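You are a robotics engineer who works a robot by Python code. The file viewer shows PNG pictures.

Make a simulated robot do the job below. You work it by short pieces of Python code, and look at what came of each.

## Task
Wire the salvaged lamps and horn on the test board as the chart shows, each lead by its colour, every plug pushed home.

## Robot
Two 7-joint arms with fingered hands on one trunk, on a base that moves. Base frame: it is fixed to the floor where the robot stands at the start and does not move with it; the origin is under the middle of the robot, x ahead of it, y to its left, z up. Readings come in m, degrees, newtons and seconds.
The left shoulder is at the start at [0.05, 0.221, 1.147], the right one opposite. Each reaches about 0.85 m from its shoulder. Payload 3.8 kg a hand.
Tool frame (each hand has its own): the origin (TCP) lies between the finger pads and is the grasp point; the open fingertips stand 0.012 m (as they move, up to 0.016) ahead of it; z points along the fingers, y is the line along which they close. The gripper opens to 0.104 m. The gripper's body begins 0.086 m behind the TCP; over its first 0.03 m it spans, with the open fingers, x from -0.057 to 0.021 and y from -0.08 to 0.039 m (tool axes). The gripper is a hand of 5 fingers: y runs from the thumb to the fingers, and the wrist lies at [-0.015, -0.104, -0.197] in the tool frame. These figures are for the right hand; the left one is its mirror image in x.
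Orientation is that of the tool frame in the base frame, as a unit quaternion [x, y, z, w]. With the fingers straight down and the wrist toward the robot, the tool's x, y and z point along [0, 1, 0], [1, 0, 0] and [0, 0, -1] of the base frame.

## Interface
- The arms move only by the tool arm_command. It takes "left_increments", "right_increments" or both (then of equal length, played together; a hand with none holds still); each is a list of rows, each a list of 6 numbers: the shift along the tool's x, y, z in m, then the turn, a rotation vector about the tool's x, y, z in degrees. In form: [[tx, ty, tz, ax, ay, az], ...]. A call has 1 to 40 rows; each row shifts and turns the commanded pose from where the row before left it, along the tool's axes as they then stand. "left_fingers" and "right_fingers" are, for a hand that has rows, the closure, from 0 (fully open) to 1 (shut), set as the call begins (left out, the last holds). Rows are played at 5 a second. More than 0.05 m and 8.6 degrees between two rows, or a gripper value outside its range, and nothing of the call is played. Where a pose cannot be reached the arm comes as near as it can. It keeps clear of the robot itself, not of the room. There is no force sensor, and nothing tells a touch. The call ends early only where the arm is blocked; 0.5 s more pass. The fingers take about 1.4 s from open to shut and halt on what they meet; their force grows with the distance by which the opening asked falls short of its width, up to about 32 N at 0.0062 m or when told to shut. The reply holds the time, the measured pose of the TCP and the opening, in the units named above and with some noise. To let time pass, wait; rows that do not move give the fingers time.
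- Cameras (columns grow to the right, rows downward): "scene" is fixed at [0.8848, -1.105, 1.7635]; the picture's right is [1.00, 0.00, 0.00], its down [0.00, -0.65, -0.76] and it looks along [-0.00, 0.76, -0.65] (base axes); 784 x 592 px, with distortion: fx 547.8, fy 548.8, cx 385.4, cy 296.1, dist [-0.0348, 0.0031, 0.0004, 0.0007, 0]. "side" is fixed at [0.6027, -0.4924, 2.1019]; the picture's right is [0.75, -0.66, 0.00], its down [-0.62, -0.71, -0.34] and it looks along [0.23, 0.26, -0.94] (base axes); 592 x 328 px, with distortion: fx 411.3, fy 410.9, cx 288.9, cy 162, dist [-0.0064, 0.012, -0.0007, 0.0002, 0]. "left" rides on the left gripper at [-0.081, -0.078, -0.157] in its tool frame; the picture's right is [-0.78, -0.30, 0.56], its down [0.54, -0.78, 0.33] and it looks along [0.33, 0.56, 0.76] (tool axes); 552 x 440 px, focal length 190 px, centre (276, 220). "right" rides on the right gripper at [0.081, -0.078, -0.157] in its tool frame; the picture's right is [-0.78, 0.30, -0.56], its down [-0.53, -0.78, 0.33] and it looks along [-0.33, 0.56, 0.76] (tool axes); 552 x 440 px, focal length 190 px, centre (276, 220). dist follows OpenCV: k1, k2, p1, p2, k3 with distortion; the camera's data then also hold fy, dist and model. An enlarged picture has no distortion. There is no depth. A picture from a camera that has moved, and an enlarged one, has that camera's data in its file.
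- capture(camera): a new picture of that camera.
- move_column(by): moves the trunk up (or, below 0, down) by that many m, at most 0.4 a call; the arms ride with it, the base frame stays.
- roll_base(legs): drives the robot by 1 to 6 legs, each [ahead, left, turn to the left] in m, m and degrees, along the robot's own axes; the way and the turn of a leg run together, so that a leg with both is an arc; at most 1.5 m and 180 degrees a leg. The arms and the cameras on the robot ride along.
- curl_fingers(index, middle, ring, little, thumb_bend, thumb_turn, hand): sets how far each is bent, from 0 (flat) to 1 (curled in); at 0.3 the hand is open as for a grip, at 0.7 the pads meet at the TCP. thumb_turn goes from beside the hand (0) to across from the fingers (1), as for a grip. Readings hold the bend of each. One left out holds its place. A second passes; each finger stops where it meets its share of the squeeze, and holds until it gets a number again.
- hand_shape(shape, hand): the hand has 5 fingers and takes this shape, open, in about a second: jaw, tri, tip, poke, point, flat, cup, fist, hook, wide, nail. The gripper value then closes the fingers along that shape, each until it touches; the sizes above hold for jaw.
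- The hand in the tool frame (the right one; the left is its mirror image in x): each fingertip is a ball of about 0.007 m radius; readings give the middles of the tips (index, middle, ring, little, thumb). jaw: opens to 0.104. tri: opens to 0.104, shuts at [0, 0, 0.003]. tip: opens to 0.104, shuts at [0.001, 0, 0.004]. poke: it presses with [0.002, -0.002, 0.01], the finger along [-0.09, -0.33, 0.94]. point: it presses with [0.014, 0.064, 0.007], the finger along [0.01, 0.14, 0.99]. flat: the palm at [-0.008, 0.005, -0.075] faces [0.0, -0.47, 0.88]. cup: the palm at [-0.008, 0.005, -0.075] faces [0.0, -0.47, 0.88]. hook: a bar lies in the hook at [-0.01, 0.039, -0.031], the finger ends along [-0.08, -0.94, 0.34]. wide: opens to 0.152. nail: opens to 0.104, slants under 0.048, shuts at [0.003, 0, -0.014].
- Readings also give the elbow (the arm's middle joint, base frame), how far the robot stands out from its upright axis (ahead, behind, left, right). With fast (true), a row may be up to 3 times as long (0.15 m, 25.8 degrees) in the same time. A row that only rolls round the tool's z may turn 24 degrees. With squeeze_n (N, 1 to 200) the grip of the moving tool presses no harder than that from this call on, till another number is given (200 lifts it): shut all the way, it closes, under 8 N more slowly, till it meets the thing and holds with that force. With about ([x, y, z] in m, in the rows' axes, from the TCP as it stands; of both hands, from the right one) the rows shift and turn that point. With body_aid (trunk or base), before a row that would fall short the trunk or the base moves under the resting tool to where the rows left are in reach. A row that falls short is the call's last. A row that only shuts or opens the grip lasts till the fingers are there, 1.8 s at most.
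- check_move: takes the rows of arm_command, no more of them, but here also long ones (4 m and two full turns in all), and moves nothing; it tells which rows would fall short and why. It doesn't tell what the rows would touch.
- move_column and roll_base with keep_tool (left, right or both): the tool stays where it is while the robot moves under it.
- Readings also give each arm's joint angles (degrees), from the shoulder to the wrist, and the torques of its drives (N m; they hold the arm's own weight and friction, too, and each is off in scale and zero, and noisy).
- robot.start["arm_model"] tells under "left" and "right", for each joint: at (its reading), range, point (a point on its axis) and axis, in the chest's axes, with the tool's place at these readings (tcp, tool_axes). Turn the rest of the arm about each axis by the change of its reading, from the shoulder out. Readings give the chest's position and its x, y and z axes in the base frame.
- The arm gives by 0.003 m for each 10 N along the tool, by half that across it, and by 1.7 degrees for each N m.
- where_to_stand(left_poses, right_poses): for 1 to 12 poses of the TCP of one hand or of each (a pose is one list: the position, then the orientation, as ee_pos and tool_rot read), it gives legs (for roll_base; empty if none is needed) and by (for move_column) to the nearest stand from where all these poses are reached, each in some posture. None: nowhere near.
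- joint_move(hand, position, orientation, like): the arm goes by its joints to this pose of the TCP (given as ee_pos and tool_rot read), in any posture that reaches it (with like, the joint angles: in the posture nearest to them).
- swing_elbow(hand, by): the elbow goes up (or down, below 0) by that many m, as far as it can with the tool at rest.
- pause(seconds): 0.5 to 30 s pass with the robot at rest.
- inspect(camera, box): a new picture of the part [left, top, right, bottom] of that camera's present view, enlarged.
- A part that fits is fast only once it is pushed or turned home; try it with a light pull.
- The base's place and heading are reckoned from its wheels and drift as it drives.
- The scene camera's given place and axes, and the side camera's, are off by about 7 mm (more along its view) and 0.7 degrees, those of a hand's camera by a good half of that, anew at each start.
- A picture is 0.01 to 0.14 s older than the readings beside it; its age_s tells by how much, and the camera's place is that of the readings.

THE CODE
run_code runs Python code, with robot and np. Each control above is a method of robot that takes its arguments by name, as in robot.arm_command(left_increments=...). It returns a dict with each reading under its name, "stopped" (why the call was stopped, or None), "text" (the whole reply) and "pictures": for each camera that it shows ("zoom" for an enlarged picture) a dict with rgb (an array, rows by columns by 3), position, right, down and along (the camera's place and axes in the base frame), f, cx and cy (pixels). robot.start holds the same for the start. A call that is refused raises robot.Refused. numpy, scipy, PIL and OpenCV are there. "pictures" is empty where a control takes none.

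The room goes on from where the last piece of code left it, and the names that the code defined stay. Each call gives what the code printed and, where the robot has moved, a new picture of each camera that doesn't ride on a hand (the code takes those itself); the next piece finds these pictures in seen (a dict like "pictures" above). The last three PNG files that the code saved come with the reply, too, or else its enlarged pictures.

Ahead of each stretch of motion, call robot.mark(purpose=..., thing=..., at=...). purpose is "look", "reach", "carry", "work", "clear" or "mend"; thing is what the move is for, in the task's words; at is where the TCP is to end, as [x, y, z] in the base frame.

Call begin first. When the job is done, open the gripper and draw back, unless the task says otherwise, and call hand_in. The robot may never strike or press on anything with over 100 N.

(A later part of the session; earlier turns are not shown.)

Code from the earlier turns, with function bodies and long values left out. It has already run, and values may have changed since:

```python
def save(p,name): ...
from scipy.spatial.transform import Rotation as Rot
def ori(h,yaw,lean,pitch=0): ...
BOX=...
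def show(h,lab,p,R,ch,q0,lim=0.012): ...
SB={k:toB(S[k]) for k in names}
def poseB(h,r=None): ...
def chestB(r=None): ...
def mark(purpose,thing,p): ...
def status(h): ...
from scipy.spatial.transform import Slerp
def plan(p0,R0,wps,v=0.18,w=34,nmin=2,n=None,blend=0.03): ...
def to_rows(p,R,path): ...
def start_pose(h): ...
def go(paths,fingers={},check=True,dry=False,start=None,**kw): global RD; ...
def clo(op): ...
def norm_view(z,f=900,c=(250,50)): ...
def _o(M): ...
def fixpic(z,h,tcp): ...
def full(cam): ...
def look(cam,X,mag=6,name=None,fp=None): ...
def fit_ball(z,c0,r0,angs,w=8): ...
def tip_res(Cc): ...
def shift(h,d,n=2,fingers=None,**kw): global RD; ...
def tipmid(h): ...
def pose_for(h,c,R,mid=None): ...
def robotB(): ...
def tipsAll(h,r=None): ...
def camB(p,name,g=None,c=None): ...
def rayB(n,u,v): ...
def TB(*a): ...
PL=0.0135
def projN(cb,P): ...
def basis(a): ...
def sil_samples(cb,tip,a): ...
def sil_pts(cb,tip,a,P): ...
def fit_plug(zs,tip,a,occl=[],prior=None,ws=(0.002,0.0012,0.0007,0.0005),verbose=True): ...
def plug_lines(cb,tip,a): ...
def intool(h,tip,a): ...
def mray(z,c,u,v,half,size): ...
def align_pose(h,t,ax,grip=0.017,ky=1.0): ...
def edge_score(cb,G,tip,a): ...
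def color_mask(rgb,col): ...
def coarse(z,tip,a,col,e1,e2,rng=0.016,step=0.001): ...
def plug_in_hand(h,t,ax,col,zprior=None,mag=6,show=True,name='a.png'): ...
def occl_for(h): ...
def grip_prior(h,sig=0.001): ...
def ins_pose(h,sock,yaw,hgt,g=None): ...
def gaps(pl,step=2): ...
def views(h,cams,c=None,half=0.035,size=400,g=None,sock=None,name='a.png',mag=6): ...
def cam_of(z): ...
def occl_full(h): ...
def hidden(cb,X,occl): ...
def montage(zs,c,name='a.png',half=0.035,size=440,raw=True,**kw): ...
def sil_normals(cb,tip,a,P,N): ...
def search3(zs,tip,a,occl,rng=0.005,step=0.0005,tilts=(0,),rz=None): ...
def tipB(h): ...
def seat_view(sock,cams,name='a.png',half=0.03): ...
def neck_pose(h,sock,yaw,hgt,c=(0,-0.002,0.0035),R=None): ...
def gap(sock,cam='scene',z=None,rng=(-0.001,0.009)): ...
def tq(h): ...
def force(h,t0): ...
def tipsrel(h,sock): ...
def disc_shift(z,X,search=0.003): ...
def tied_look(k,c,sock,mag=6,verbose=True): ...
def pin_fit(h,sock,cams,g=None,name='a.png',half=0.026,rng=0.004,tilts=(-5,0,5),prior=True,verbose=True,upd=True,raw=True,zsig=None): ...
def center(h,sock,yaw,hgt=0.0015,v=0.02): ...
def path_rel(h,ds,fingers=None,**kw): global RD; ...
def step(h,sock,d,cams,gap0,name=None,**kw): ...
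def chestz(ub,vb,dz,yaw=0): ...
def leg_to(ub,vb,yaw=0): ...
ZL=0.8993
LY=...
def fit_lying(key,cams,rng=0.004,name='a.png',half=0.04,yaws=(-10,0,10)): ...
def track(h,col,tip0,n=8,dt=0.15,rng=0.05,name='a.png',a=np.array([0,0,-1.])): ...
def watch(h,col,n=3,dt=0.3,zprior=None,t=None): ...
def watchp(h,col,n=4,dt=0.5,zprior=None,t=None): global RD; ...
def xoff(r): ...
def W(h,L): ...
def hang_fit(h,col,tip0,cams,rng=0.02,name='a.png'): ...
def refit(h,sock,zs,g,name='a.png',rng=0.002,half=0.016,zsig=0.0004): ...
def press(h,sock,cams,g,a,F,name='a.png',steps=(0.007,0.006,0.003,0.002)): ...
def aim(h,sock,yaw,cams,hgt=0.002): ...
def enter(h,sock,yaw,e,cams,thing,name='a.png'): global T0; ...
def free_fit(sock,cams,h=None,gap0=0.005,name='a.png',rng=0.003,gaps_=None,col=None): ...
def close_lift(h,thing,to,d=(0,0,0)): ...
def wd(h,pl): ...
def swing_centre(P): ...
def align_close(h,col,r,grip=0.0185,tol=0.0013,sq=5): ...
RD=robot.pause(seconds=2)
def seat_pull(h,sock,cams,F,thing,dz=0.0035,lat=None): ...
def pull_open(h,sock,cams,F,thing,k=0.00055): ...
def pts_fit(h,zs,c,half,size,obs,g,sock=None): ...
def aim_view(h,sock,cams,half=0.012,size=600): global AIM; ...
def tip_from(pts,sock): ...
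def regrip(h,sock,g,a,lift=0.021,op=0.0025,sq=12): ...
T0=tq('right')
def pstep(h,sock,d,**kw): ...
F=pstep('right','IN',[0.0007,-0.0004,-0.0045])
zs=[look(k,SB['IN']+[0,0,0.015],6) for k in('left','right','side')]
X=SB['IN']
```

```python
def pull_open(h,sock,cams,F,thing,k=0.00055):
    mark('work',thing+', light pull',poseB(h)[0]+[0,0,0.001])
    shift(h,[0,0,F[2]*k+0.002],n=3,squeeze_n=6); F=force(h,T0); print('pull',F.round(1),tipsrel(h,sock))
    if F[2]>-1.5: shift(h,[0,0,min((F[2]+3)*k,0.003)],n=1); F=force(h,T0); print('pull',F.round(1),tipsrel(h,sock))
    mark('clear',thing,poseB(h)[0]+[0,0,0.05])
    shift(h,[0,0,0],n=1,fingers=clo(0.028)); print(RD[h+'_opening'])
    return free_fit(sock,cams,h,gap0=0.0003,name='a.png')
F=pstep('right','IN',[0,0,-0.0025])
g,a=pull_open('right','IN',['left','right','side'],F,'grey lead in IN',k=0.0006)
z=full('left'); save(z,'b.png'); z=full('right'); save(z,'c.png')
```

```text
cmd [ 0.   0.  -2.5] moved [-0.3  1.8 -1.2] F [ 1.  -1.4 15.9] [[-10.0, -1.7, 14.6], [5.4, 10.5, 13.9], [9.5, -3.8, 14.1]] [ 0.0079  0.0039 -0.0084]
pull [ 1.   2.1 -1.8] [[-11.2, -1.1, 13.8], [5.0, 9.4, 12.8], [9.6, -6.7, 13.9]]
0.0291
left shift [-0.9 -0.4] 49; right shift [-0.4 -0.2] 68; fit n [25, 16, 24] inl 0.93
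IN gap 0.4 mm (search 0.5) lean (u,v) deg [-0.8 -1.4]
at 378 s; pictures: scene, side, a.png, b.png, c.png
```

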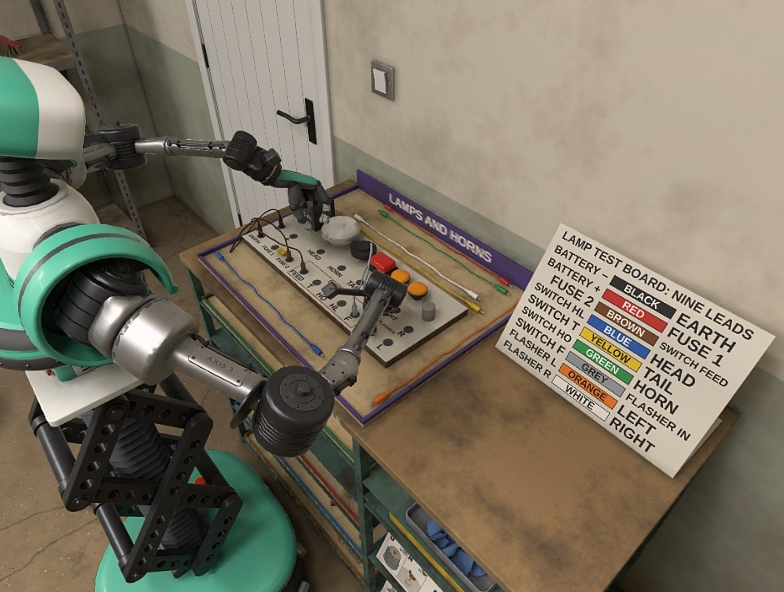

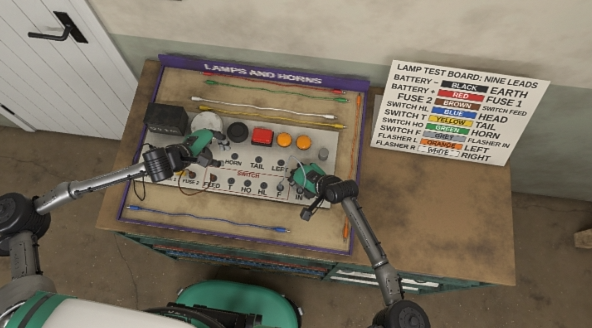

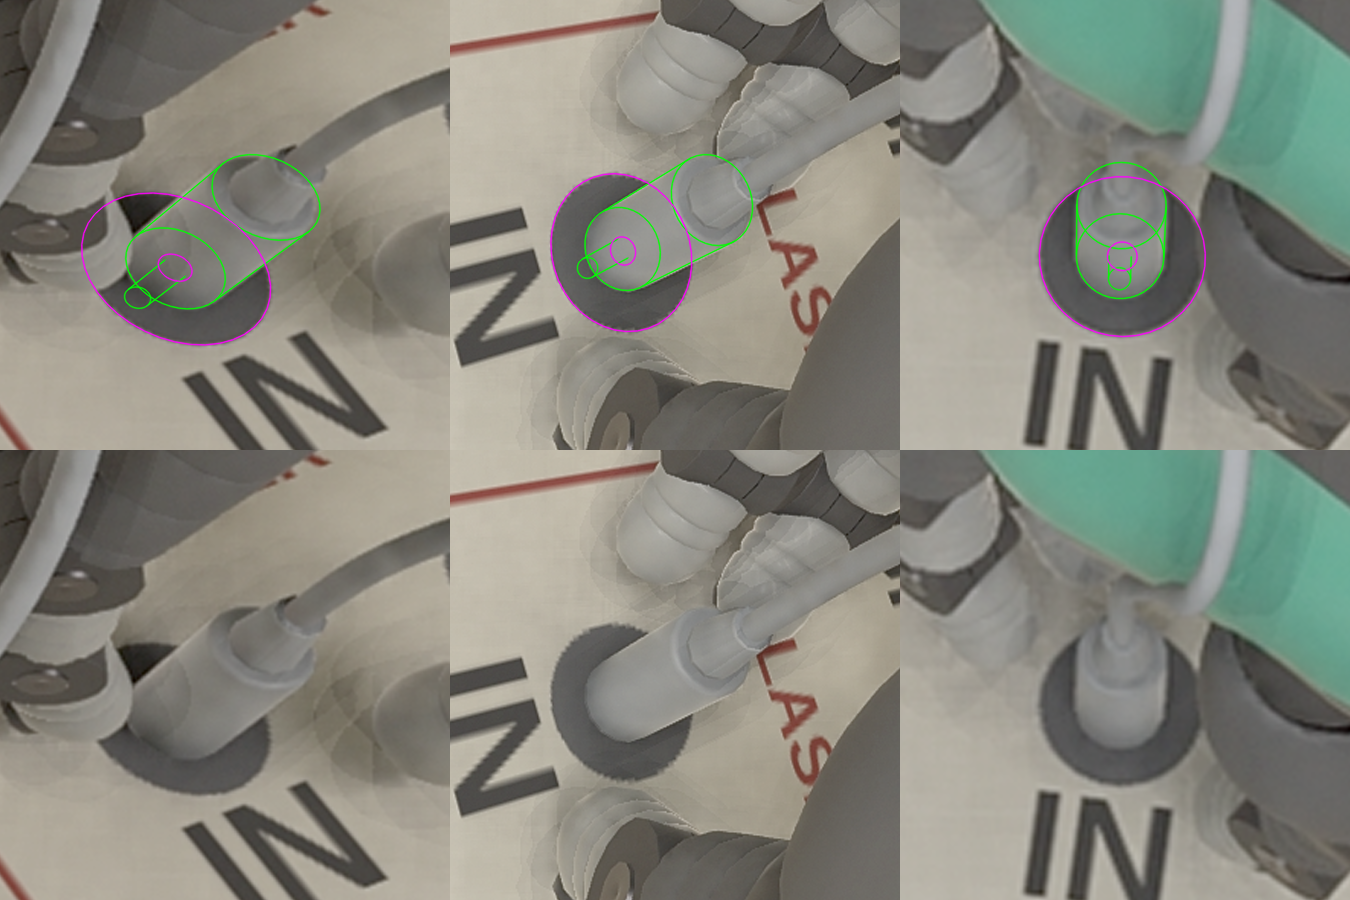

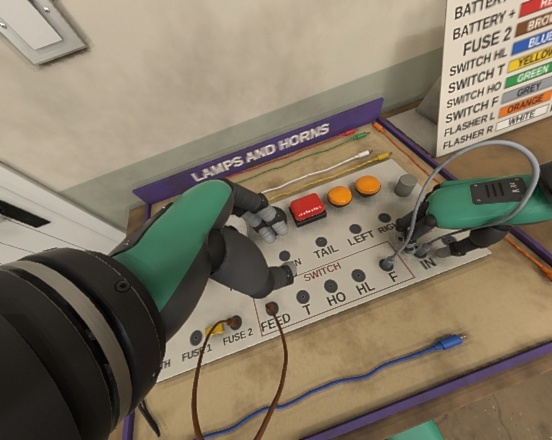

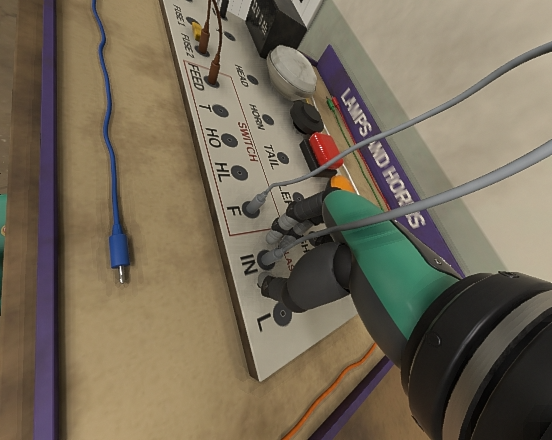

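```python
print(RD['trunk travel left (down, up)'],chestB()[0])
p,R=poseB('right')
wr=[(p+[0.003,0.002,0.05],R)]+W('right',[((0.535,0.05,1.06),(35,0,0)),((0.575,0.13,1.17),(10,0,0))])
wl=W('left',[((0.20,0.05,1.20),(0,-18,0)),((0.15,0.07,1.28),(0,-14,0))])
pl=go({'left':wl,'right':wr},v=0.14,w=30,blend=0.03,dry=True); gaps(pl,3)
qR=np.array(RD['right_joint angles']); qL=np.array(RD['left_joint angles'])
for dz in(0.125,0.06,0.0,-0.05,-0.1):
    ch=chestz(0.261,-0.489,dz); print(dz,ch[0].round(3))
    show('right',' yellow',np.array([0.563,0.241,0.904]),ori('right',8,0),ch,qR,lim=0.004)
    show('right',' white',np.array([0.528,0.268,0.904]),ori('right',0,0),ch,qR,lim=0.004)
    show('right',' green',np.array([0.56,0.334,0.904]),ori('right',0,0),ch,qR,lim=0.004)
```

```text
[-0.35, 0.107] [ 0.2629 -0.5088  1.2825]
CHECK 13 every row is in reach
left 
0.26/0.187 0.29/0.220 0.36/0.268 0.41/0.280 0.44/0.290 0.44/0.290 
0.125 [ 0.261 -0.509  1.281]
right  yellow [ 71.  23. -80.  27.  85. -37.  -8.] err 0.034 elb [ 0.57 -0.21  1.19] [(0, 'idxtip', 'tray'), (1, 'thtip', 'tray')]
right  white [ 75.  20. -93.  27.  81. -34.  14.] err 0.050 elb [ 0.55 -0.2   1.19] [(0, 'idxtip', 'tray'), (1, 'thtip', 'tray')]
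right  green [ 74.  22. -99.  27.  93. -30.  10.] err 0.134 elb [ 0.56 -0.2   1.19] [(-6, 'mid', 'wall'), (0, 'idxtip', 'tray'), (1, 'idx', 'wall'), (1, 'thtip', 'tray'), (2, 'ring', 'wall')]
0.06 [ 0.261 -0.493  1.214]
right  yellow [ 76.  25. -58.  31.  65. -50.  -7.] err 0.000 elb [ 0.58 -0.19  1.13] [(0, 'idxtip', 'tray'), (1, 'thtip', 'tray')]
right  white [ 85.   5. -63.   2.  68. -43.  -8.] err 0.034 elb [ 0.48 -0.16  1.17] [(0, 'idxtip', 'tray'), (1, 'thtip', 'tray')]
right  green [ 81.  22. -84.  27.  78. -40.   9.] err 0.089 elb [ 0.56 -0.18  1.15] [(-6, 'mid', 'wall'), (0, 'idxtip', 'tray'), (1, 'idx', 'wall'), (1, 'thtip', 'tray'), (2, 'ring', 'wall')]
0.0 [ 0.261 -0.478  1.153]
right  yellow [ 80.  33. -58.  48.  63. -59.   2.] err 0.000 elb [ 0.62 -0.19  1.08] [(0, 'idxtip', 'tray'), (1, 'thtip', 'tray')]
right  white [ 84.  23. -60.  37.  56. -57.  11.] err 0.000 elb [ 0.57 -0.16  1.09] [(0, 'idxtip', 'tray'), (1, 'thtip', 'tray')]
right  green [ 92.   8. -70.   2.  76. -46.  -9.] err 0.057 elb [ 0.5  -0.15  1.13] [(-6, 'mid', 'wall'), (0, 'idxtip', 'tray'), (1, 'idx', 'wall'), (1, 'thtip', 'tray'), (2, 'ring', 'wall')]
-0.05 [ 0.261 -0.458  1.098]
right  yellow [ 87.  39. -57.  59.  63. -66.   7.] err 0.000 elb [ 0.65 -0.18  1.04] [(0, 'idxtip', 'tray'), (1, 'thtip', 'tray')]
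right  white [ 90.  30. -59.  51.  56. -66.  17.] err 0.000 elb [ 0.6  -0.16  1.05] [(0, 'idxtip', 'tray'), (1, 'thtip', 'tray')]
right  green [101.   9. -64.   4.  67. -54.  -8.] err 0.037 elb [ 0.5  -0.13  1.1 ] [(-6, 'mid', 'wall'), (0, 'idxtip', 'tray'), (1, 'idx', 'wall'), (1, 'thtip', 'tray'), (2, 'ring', 'wall')]
-0.1 [ 0.261 -0.437  1.043]
right  yellow [ 96.  42. -58.  65.  66. -72.  10.] err 0.000 elb [ 0.66 -0.17  1.  ] [(0, 'idxtip', 'tray'), (1, 'thtip', 'tray')]
right  white [ 99.  34. -60.  59.  58. -73.  20.] err 0.000 elb [ 0.62 -0.14  1.01] [(0, 'idxtip', 'tray'), (1, 'thtip', 'tray')]
right  green [110.  12. -58.   9.  60. -61.  -5.] err 0.019 elb [ 0.52 -0.11  1.07] [(-6, 'mid', 'wall'), (0, 'idxtip', 'tray'), (1, 'idx', 'wall'), (1, 'thtip', 'tray'), (2, 'ring', 'wall')]
at 378 s; pictures: scene, side
```

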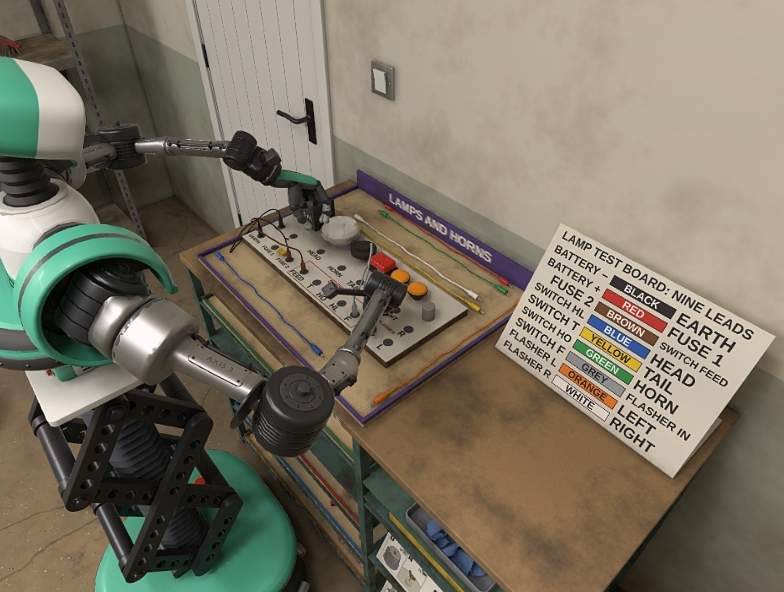

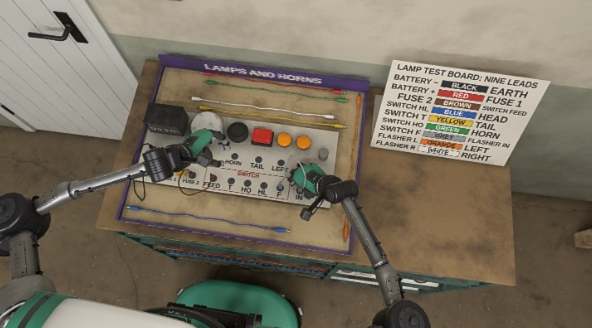

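```python
mark('reach','yellow lead, right plug',[0.563,0.241,0.904])
wr=[(p+[0.003,0.002,0.05],R)]+W('right',[((0.535,0.05,1.06),(35,0,0)),((0.575,0.15,1.16),(10,0,0))])
wl=W('left',[((0.20,0.05,1.20),(0,-18,0)),((0.15,0.08,1.27),(0,-14,0))])
ok=go({'left':wl,'right':wr},fingers={'right':clo(0.028),'left':clo(0.05)},v=0.14,w=30,blend=0.03)
status('left');status('right')
z=full('right'); save(z,'a.png'); look('scene',np.array([0.47,0.0,1.03]),3,'s40');look('side',np.array([0.47,0.05,1.0]),3,'d40');
```

```text
left p [0.1492 0.0805 1.2692] q [94.0, 39.6, -63.9, 90.1, 71.6, -83.4, 52.3] elb [-0.125 -0.226  1.304] op 0.049 tips [-0.0093, 0.0323, 0.0046] [0.0005, -0.033, 0.0026] stop None
right p [0.5767 0.1491 1.161 ] q [79.5, 46.8, -56.0, 71.0, 67.7, -73.6, 8.2] elb [ 0.681 -0.256  1.251] op 0.0291 tips [0.0085, 0.0217, 0.0041] [0.0, -0.0219, 0.0025] stop None
at 381 s; pictures: scene, side, a.png, s40.png, d40.png
```

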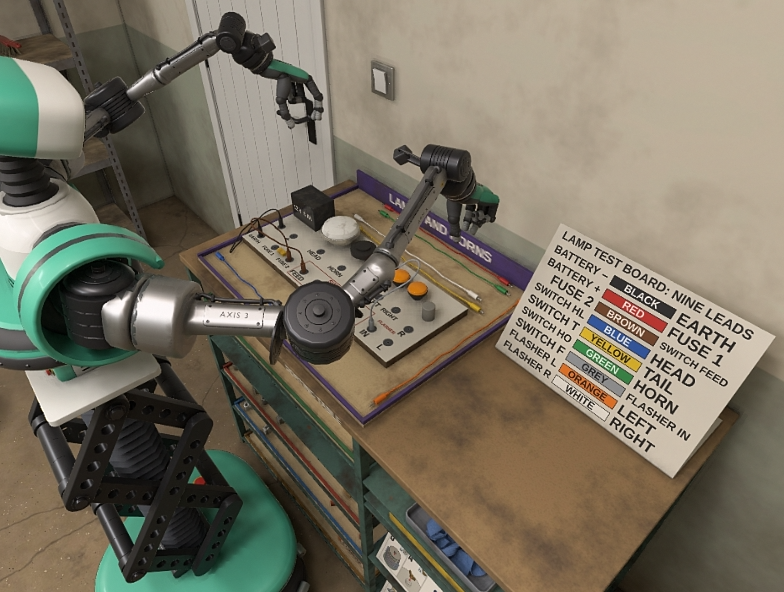

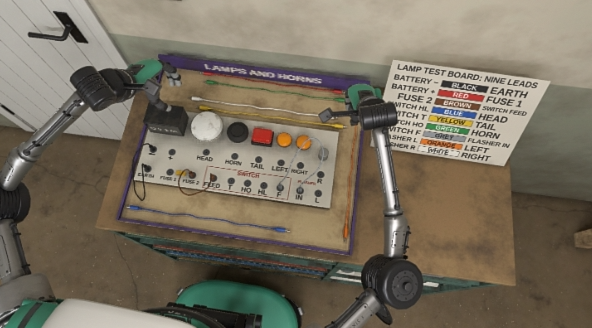

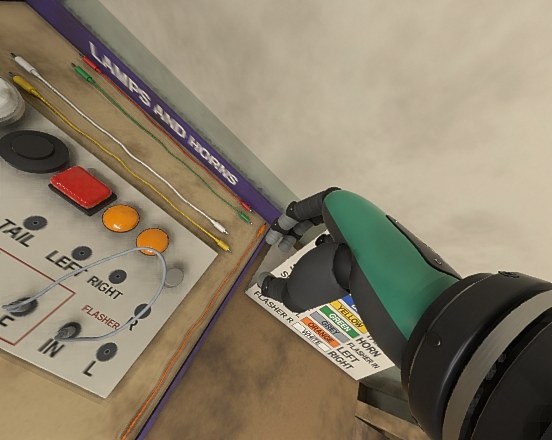

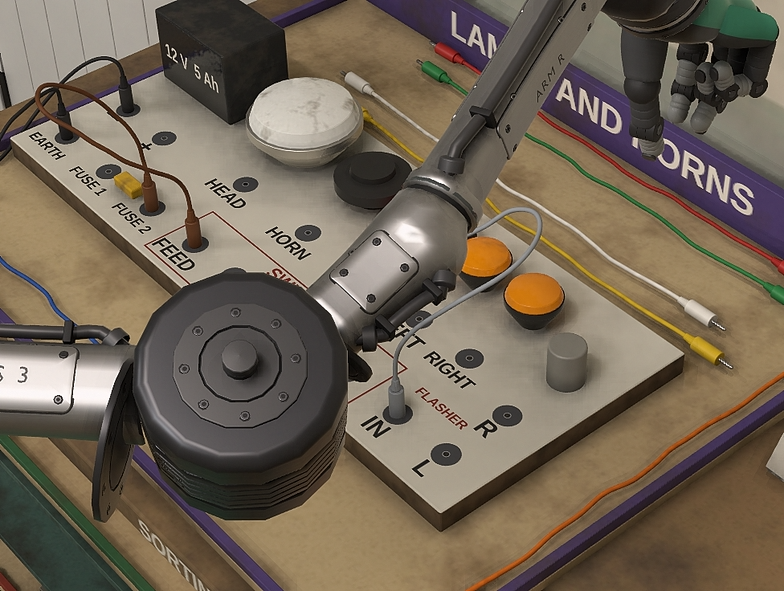

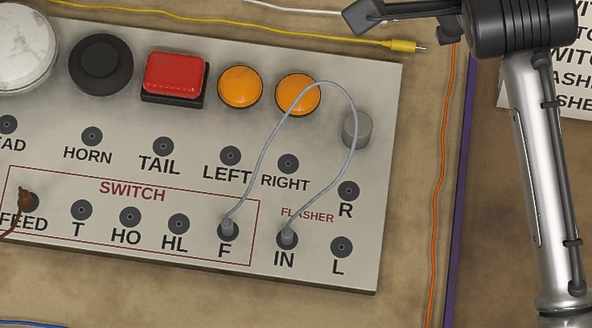

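```python
print('grey apex',TB(('s40',535,213),('d40',328,81)))
LY['yellowR']=(np.array([.589,.2393,ZL]),np.array([1.,0,0])); LY['whiteR']=(np.array([.555,.2687,ZL]),np.array([1.,0,0]))
LY['yellowR']=fit_lying('yellowR',['right','scene','side'],name='a.png'); LY['whiteR']=fit_lying('whiteR',['right','scene'],name='b.png')
X=np.array([0.565,0.21,0.9146]); zs=[look(k,X,6) for k in('right','scene','side')]
montage(zs,X,name='c.png',half=0.03,size=450,raw=False,pts=[np.array([u,v,0.9146]) for u in(0.555,0.565) for v in(0.2,0.21)])
```

```text
grey apex (array([0.488 , 0.1161, 1.0547]), np.float64(0.2))
fit n [43, 33, 23] inl 0.93
yellowR tip [0.5899 0.2362 0.9012] axis [ 0.999 -0.013  0.045] yaw -0.8 centre [0.5634 0.2366 0.9   ]
fit n [51, 35] inl 0.95
whiteR tip [0.5565 0.2658 0.9008] axis [1.    0.012 0.015] yaw 0.7 centre [0.53   0.2655 0.9004]
at 381 s; pictures: a.png, b.png, c.png
```

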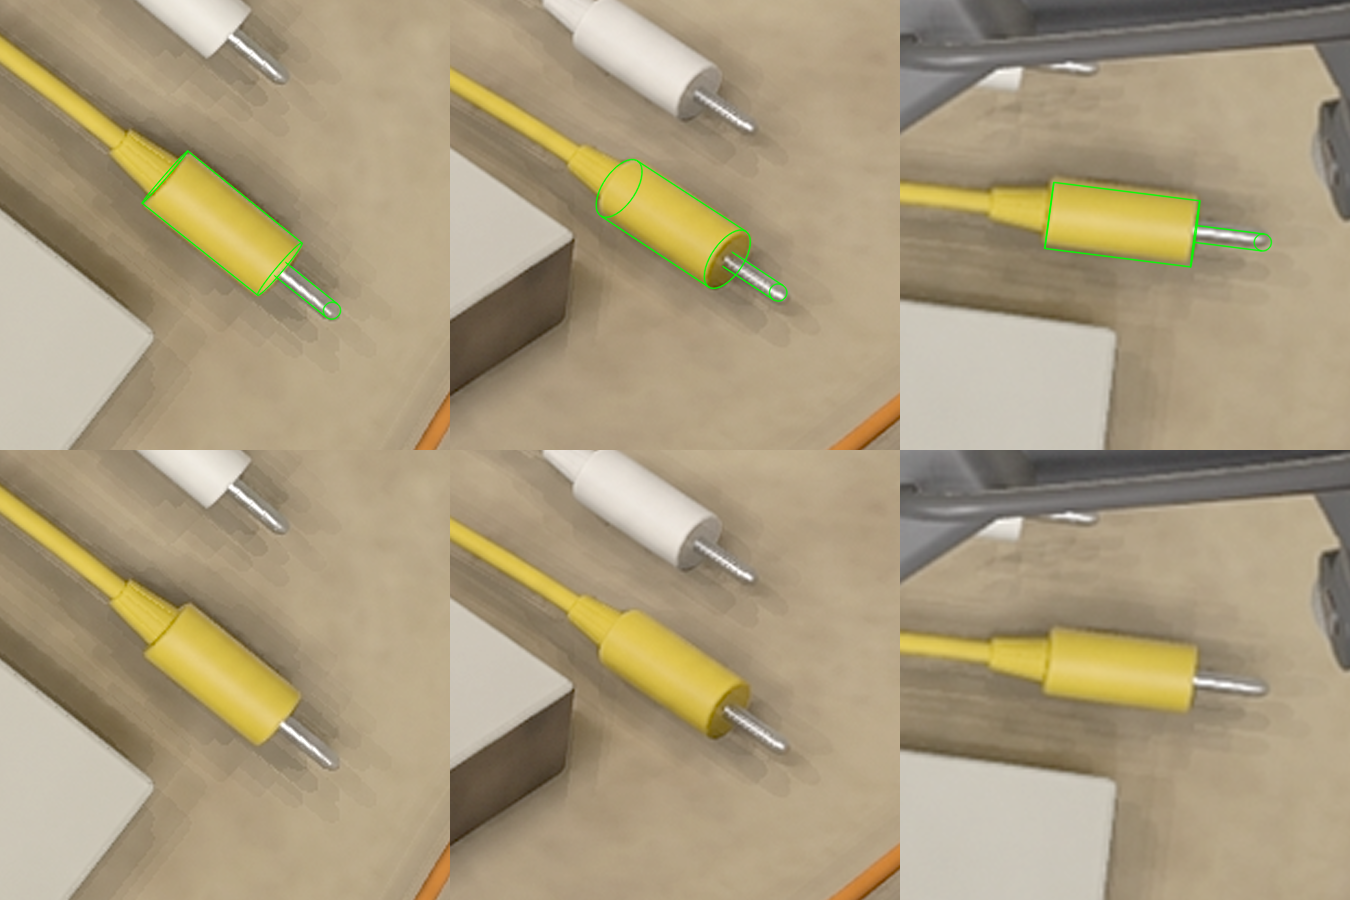

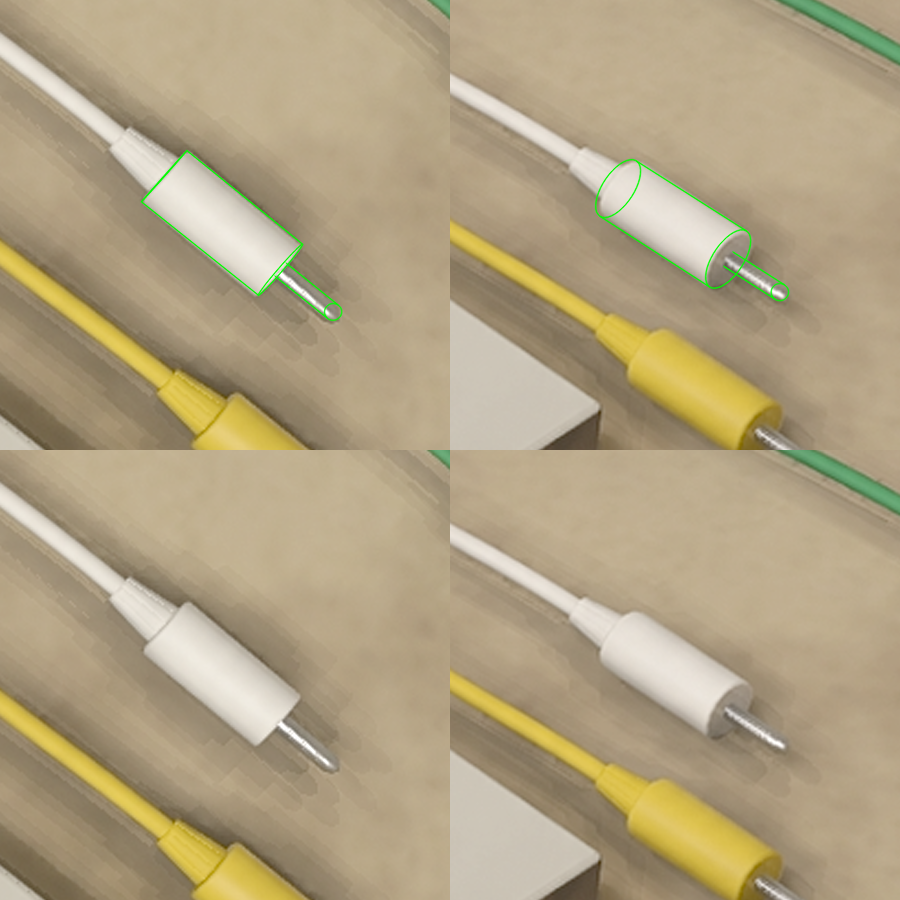

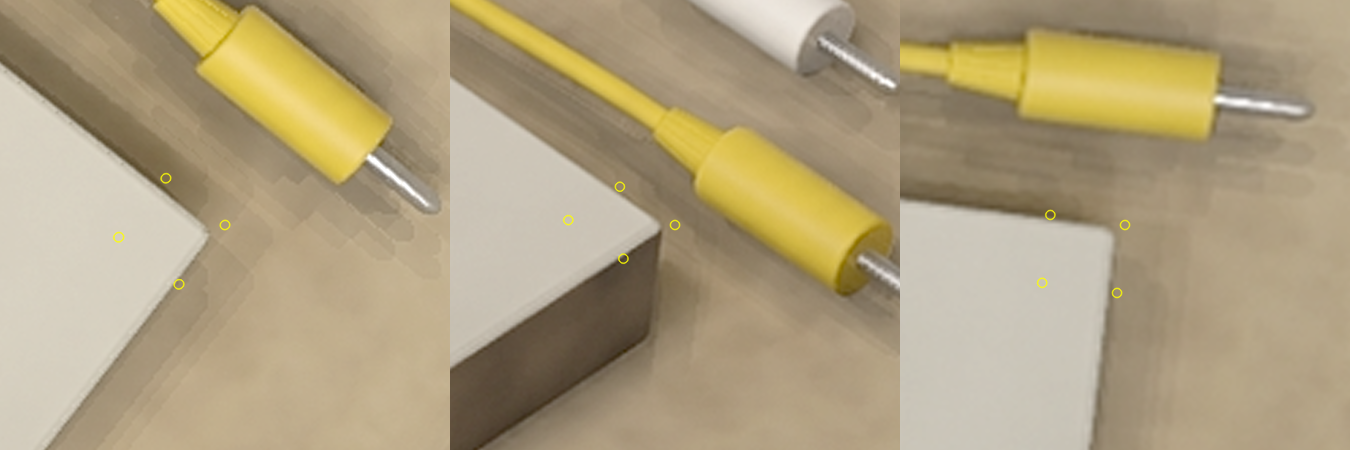

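```python
BOX['board']=([-0.034,-0.039,0.8],[0.564,0.2085,0.9146])
RD=robot.move_column(by=-0.105); print(RD['stopped'],chestB()[0]); status('right'); status('left')
Rp=ori('right',8,0); thv=np.array([0.5655,0.2232,0.9008+0.02]); hov=thv-Rp@np.array([0,-0.0165,0.003])
ok=go({'right':[(hov+[0.002,-0.012,0.085],Rp),(hov+[0,0,0.03],Rp),(hov,Rp)]},fingers={'right':clo(0.017)},v=0.12,blend=0.03); status('right')
if ok:
    T=np.array(tipsAll('right')); print(T[[0,1,4]].round(4))
    yr=fit_lying('yellowR',['right','scene'],rng=0.003,yaws=(0,),name=None); c=yr[0]-yr[1]*0.0265
    zs=[look(k,c+[0,0,0.01],5 if k=='right' else 6) for k in('right','scene')]
    montage(zs,c+[0,0,0.012],name='b.png',half=0.04,size=600,plugs=[yr],balls=[T[0],T[1],T[4]],pts=[np.array([0.564,0.2085,0.9146])],raw=False)
    z=full('right'); save(z,'a.png')
```

```text
None [ 0.2625 -0.484   1.1761]
right p [0.5739 0.1489 1.0588] q [70.2, 41.6, -30.8, 79.1, 53.7, -86.1, 6.0] elb [ 0.67  -0.23   1.091] op 0.0291 tips [0.0085, 0.0217, 0.0041] [0.0, -0.0219, 0.0025] stop None
left p [0.1491 0.0797 1.1664] q [82.8, 31.1, -38.7, 95.7, 56.4, -100.0, 48.6] elb [-0.092 -0.185  1.132] op 0.049 tips [-0.0093, 0.0323, 0.0046] [0.0005, -0.033, 0.0026] stop None
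right p [0.5636 0.2397 0.9213] q [72.7, 25.3, -35.8, 44.4, 46.4, -63.8, -5.2] elb [ 0.592 -0.189  1.079] op 0.016 tips [0.0088, 0.0152, 0.0038] [-0.0008, -0.0158, 0.0032] stop None
[[0.5527 0.2534 0.9174]
 [0.5699 0.2566 0.9175]
 [0.5667 0.2242 0.9181]]
fit n [25, 30] inl 0.92
yellowR tip [0.5903 0.2351 0.9027] axis [ 0.996 -0.033  0.08 ] yaw -1.9 centre [0.5639 0.236  0.9006]
at 386 s; pictures: scene, side, b.png, a.png
```

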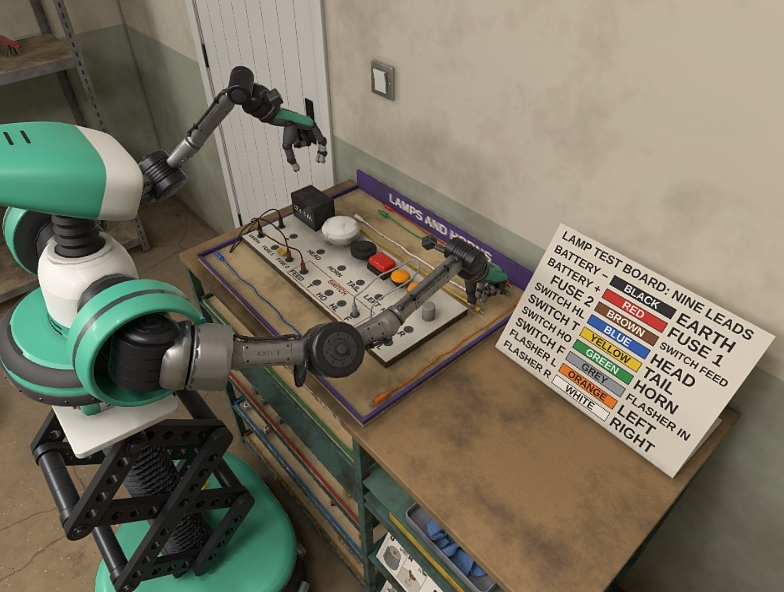

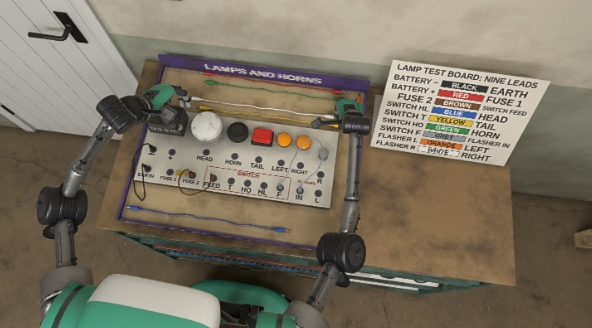

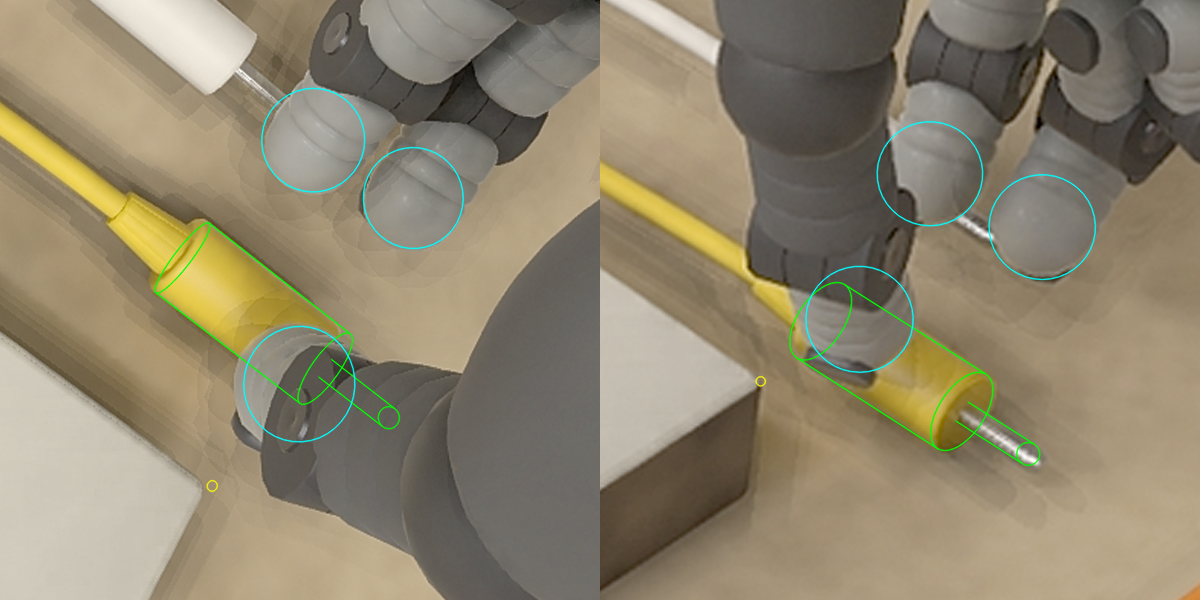

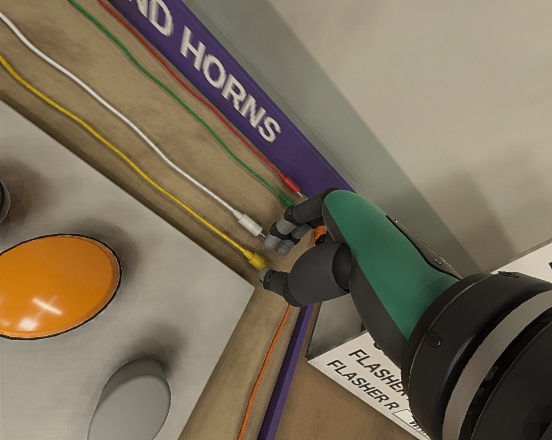

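```python
th=np.array(tipsAll('right'))[4]; T0=tq('right')
w=np.array([[0.5662,0.2232,0.911],[0.566,0.2234,0.906],[0.566,0.2242,0.903],[0.566,0.2248,0.9012]])
path_rel('right',np.diff(np.vstack([th,w]),axis=0))
T=np.array(tipsAll('right')); print(T[[0,1,4]].round(4),'F',force('right',T0).round(1),RD['right_fingertips'])
zs=[look(k,c,6) for k in('right','scene')]
montage(zs,c+[0,0,0.003],name='b.png',half=0.035,size=600,balls=[T[0],T[1],T[4]],raw=False)
```

```text
[[0.5523 0.2531 0.9023]
 [0.5695 0.2563 0.9024]
 [0.5663 0.2238 0.903 ]] F [ 0.9 -0.9  0.9] [[0.0088, 0.0152, 0.0038], [-0.0087, 0.0158, 0.0037], [-0.0252, -0.0068, -0.0561], [-0.0357, -0.0081, -0.0619], [-0.0008, -0.0158, 0.0032]]
at 387 s; pictures: scene, side, b.png
```

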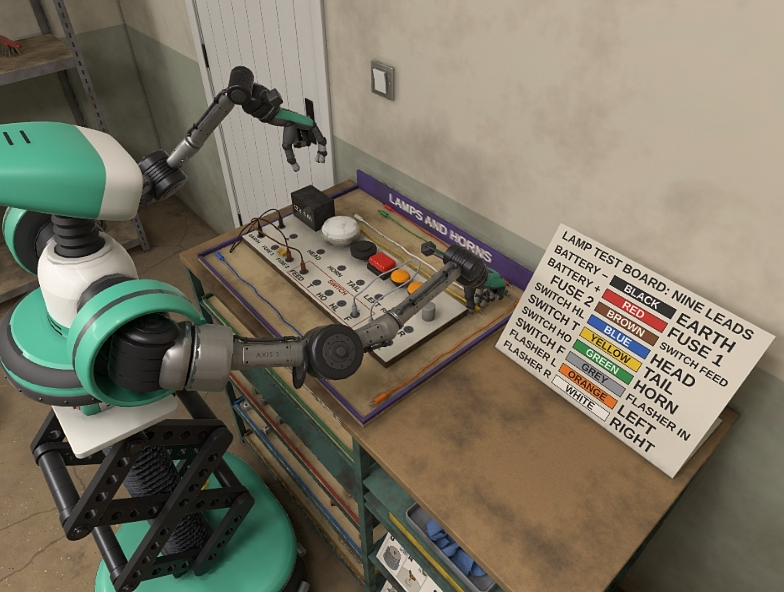

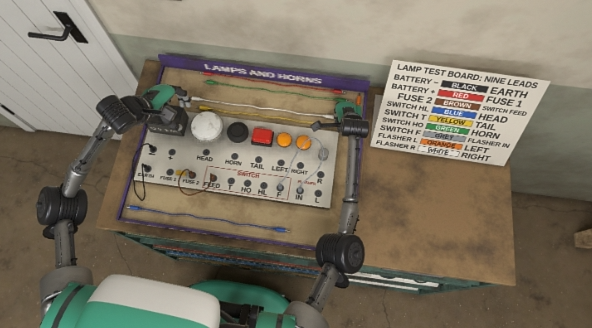

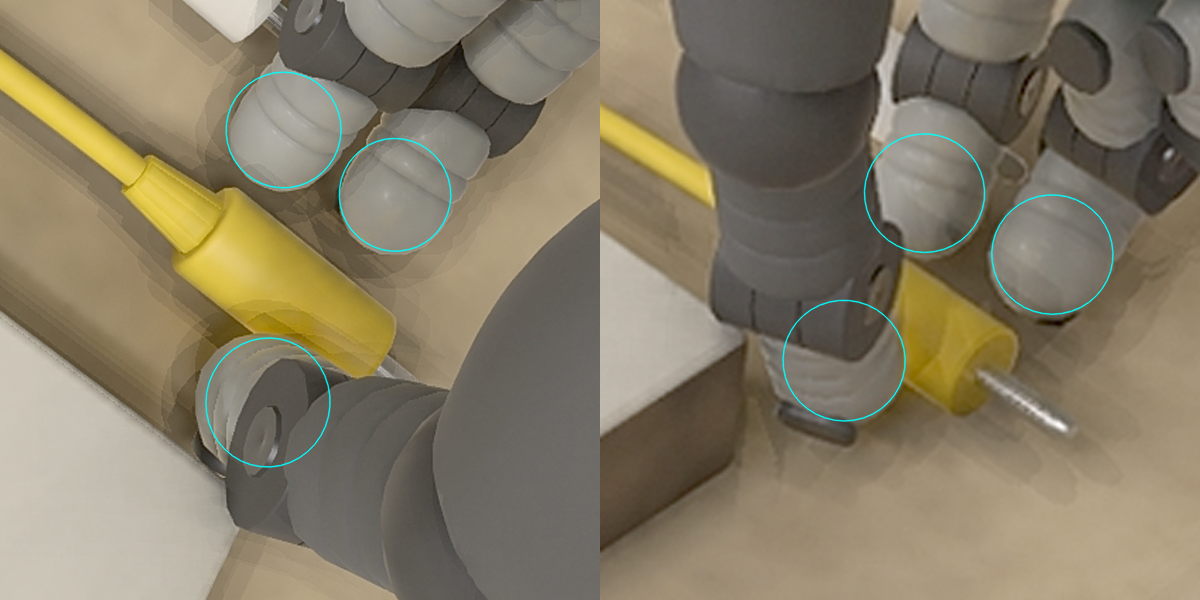

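```python
shift('right',[0,0.0003,-0.0016],n=1); F=force('right',T0); T=np.array(tipsAll('right')); print(T[[0,1,4]].round(4),F.round(1))
if F[2]<1.8 and T[[0,1,4],2].mean()>0.9004:
    shift('right',[0,0,-0.001],n=1); F=force('right',T0); T=np.array(tipsAll('right')); print(T[[0,1,4]].round(4),F.round(1))
ok=close_lift('right','yellow lead',[0.3,0.1,1.58])
p,R=poseB('right'); zs=[look(k,p,6) for k in('right','scene')]; montage(zs,p,name='b.png',half=0.035,size=500,raw=False)
```

```text
[[0.5523 0.2535 0.9022]
 [0.5695 0.2567 0.9023]
 [0.5663 0.2243 0.9029]] [ 0.7 -1.7  2.4]
closed [[0.0093, 0.0114, 0.0034], [-0.008, 0.0087, 0.0057], [0.0001, -0.0141, 0.0036]] [[0.5524, 0.2515, 0.902], [0.5699, 0.2513, 0.8998], [0.5652, 0.2276, 0.9019]]
lifted [[0.0095, 0.01, 0.0049], [-0.0084, 0.0101, 0.004], [-0.0003, -0.0119, 0.0038]]
at 389 s; pictures: scene, side, b.png
```

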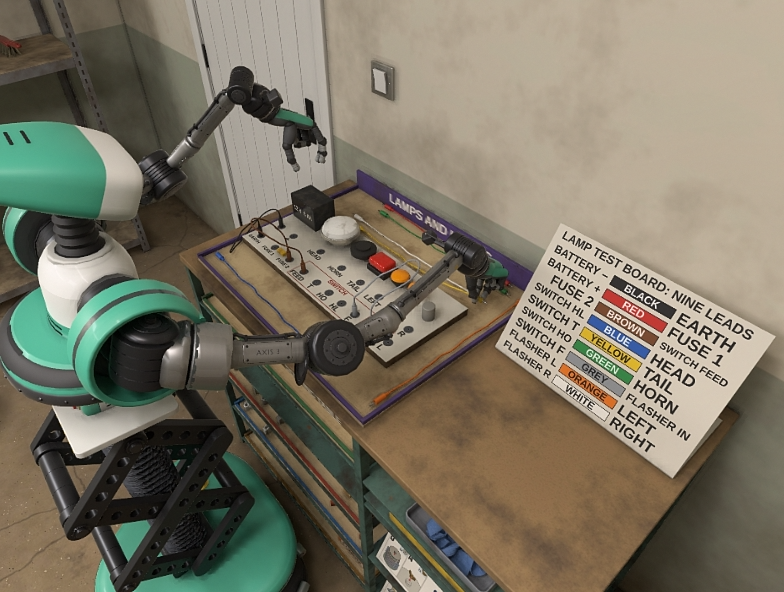

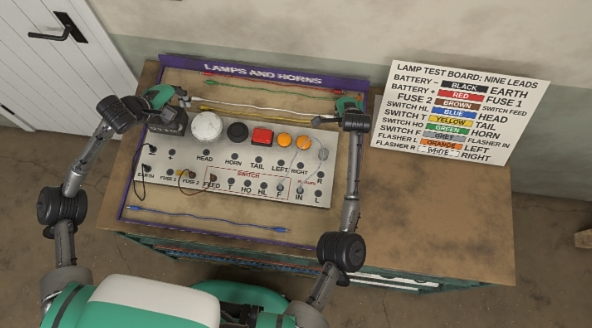

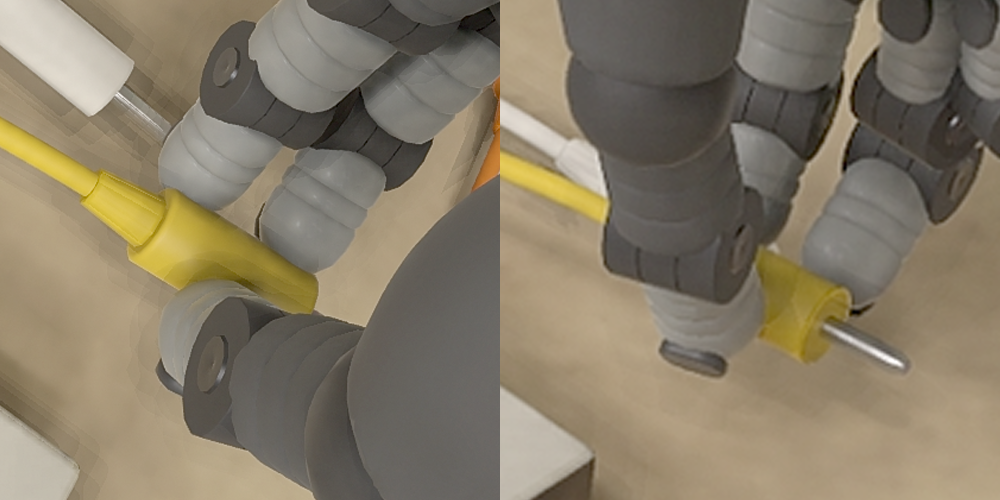

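```python
def play(pl,fingers={},check=True,**kw):
    global RD
    n=max(len(v) for v in pl.values()); pl={h:v+[v[-1]]*(n-len(v)) for h,v in pl.items()}
    rows={h:to_rows(*poseB(h),pl[h]) for h in pl}
    if check:
        c=robot.check_move(**{h+'_increments':rows[h][:40] for h in pl})
        if 'every row is in reach' not in c['text']: print('CHECK',n,c['text'].split('fingertips')[0]); return False
    for i in range(0,n,40):
        a={h+'_increments':rows[h][i:i+40] for h in pl}
        if i==0: a.update({h+'_fingers':float(f) for h,f in fingers.items()}); a.update(kw)
        RD=robot.arm_command(**a)
        if RD['stopped'] or 'short' in RD['text']: print('STOP',RD['stopped'],RD['text'][-400:]); return False
    return True
def slow_end(path,start,k=3,extra=4):
    """stretch the last k rows of a path over k+extra rows"""
    P=[start]+path; n=len(path); s=np.r_[np.arange(1,n-k+1),n-k+k*np.cumsum(np.linspace(1.3,0.5,k+extra))/np.linspace(1.3,0.5,k+extra).sum()]
    sl=Slerp(np.arange(n+1),Rot.from_matrix([r for _,r in P])); X=np.array([p for p,_ in P])
    return [(np.array([np.interp(x,np.arange(n+1),X[:,j]) for j in range(3)]),sl(min(x,n)).as_matrix()) for x in s]
def shaped(path,start,d=3):
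    P=[start]*d+path+[path[-1]]*d; out=[]
    for i in range(d,len(P)):
        Rm=Slerp([0,1],Rot.from_matrix([P[i-d][1],P[i][1]]))(0.5).as_matrix(); out.append(((P[i-d][0]+P[i][0])/2,Rm))
    return out
wr=W('right',[((.50,.237,1.06),(12,25,0)),((.41,.235,1.2),(35,45,5)),((.31,.232,1.29),(60,58,12)),((.265,.23,1.33),(68,61,16)),((.26,.23,1.385),(70,62,18))])
st=poseB('right'); pr_=slow_end(plan(*st,wr,v=0.16,blend=0.04),st,k=5,extra=4)
print(np.array([p for p,_ in pr_])[-11:].round(3)); gaps({'right':pr_,'left':[poseB('left')]*len(pr_)},4)
mark('carry','yellow lead',[0.27,0.08,1.58])
ok=play({'right':pr_}); status('right'); print(RD['right_fingertips'])
if ok: RD=robot.move_column(by=0.105); print(RD['stopped'],chestB()[0]); status('right'); status('left'); print(RD['right_fingertips'])
z=full('left'); save(z,'a.png')
```

```text
[[0.334 0.233 1.269]
 [0.309 0.232 1.29 ]
 [0.29  0.231 1.308]
 [0.275 0.23  1.326]
 [0.266 0.23  1.343]
 [0.263 0.23  1.359]
 [0.261 0.23  1.37 ]
 [0.261 0.23  1.378]
 [0.26  0.23  1.381]
 [0.26  0.23  1.383]
 [0.26  0.23  1.385]]
0.50/0.308 0.42/0.209 0.33/0.153 0.27/0.090 0.25/0.047 0.28/0.036 0.29/0.037 
right p [0.2623 0.2303 1.3844] q [106.4, 5.9, -46.0, 57.2, 43.3, -56.5, -38.1] elb [ 0.493 -0.162  1.24 ] op 0.0083 tips [0.009, 0.0103, 0.0044] [-0.0003, -0.0119, 0.0038] stop None
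[[0.009, 0.0103, 0.0044], [-0.0084, 0.0101, 0.004], [-0.0253, -0.0061, -0.0621], [-0.0361, -0.0069, -0.068], [-0.0003, -0.0119, 0.0038]]
None [ 0.262  -0.5088  1.2812]
right p [0.2624 0.233  1.4886] q [99.4, -1.8, -33.4, 47.6, 35.6, -54.9, -47.7] elb [ 0.459 -0.186  1.34 ] op 0.0083 tips [0.009, 0.0103, 0.0044] [-0.0003, -0.0119, 0.0038] stop None
left p [0.1493 0.0815 1.2673] q [72.8, 22.4, -29.8, 90.5, 45.3, -102.6, 40.7] elb [-0.056 -0.2    1.213] op 0.049 tips [-0.0093, 0.0323, 0.0046] [0.0005, -0.033, 0.0026] stop None
[[0.009, 0.0103, 0.0044], [-0.0084, 0.0101, 0.004], [-0.0253, -0.0061, -0.0621], [-0.0361, -0.0069, -0.068], [-0.0003, -0.0119, 0.0038]]
at 396 s; pictures: scene, side, a.png
```

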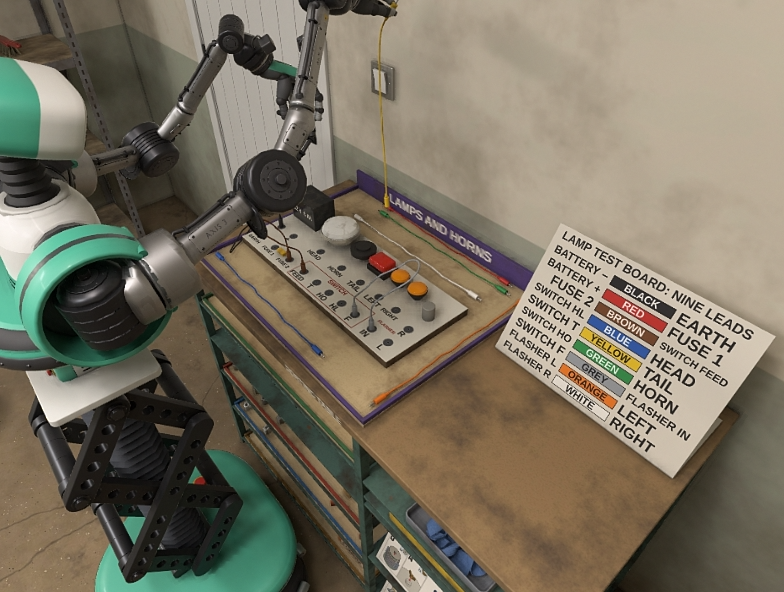

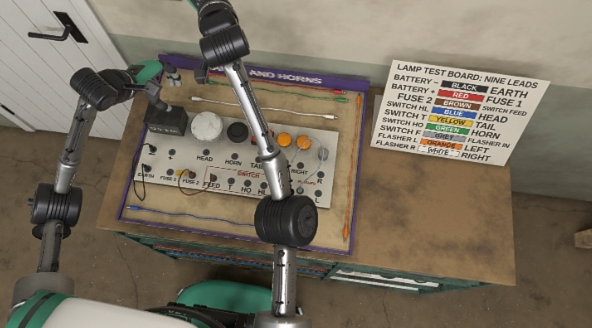

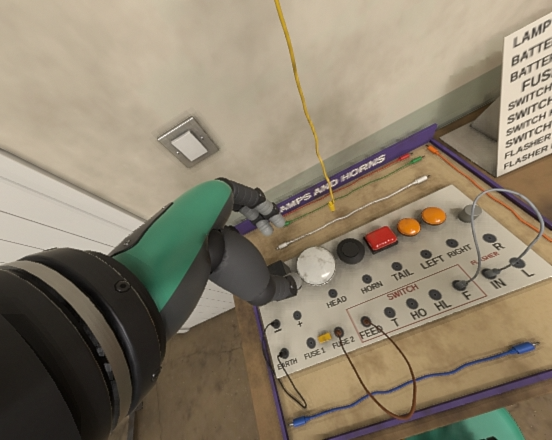

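```python
UC,VC,ZH=0.28,0.08,1.585
st=poseB('right'); pr_=shaped(plan(*st,W('right',[((0.267,0.19,1.55),(75,64,17)),((UC,VC,ZH),(85,68,15))]),v=0.13,blend=0.04),st)
pl_=plan(*poseB('left'),W('left',[((UC-0.125,VC-0.008,ZH-0.436),(0,-14.5,0))]),v=0.12)
n=max(len(pr_),len(pl_)); gaps({'right':pr_,'left':pl_+[pl_[-1]]*(n-len(pl_))},1)
```

```text
0.30/0.042 0.31/0.048 0.34/0.066 0.37/0.096 0.40/0.127 0.42/0.154 0.43/0.175 0.44/0.190 0.44/0.203 0.45/0.213 0.45/0.220 0.45/0.225 0.45/0.227 0.45/0.227
at 396 s; pictures: none, as the robot has not moved
```

```python
mark('carry','yellow lead',[UC,VC,ZH])
ok=play({'right':pr_,'left':pl_}); status('right'); status('left'); print(RD['right_fingertips'])
pr0=poseB('right')[0]
ts,P=track('left','yellow',pr0+[-0.01,-0.01,-0.47],rng=0.06); c0,amp,dr=swing_centre(P)
```

```text
right p [0.2801 0.0788 1.5878] q [103.5, 13.4, -34.6, 77.3, 55.6, -71.8, -46.8] elb [ 0.535 -0.196  1.364] op 0.0084 tips [0.009, 0.0103, 0.0044] [-0.0003, -0.0119, 0.0038] stop None
left p [0.1556 0.0716 1.1493] q [55.4, 26.7, -31.6, 100.3, 40.8, -93.0, 43.1] elb [-0.072 -0.237  1.144] op 0.049 tips [-0.0093, 0.0323, 0.0046] [0.0005, -0.033, 0.0026] stop None
[[0.009, 0.0103, 0.0044], [-0.0084, 0.0101, 0.004], [-0.0253, -0.0061, -0.0621], [-0.0361, -0.0069, -0.068], [-0.0003, -0.0119, 0.0038]]
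taken ['position', 'right', 'down', 'along', 'f', 'cx', 'cy', 'age_s', 'cam', 'Rt', 'tcp']
[[ 0.      0.2666  0.0514  1.1178  0.8225]
 [ 1.9167  0.2434  0.0582  1.1178  0.963 ]
 [ 3.9342  0.237   0.0728  1.1178  0.8831]
 [ 5.9656  0.2541  0.0807  1.1178  0.8218]
 [ 7.8825  0.2777  0.0771  1.1178  0.9105]
 [ 9.8474  0.2941  0.0671  1.1178  0.9315]
 [11.6197  0.2838  0.0532  1.1178  0.8644]
 [13.5429  0.2616  0.0521  1.1178  0.8208]]
centre [0.2649 0.0664] amp [0.028 0.015] dir -7 rms 0.0011
at 400 s; pictures: scene, side, a.png
```

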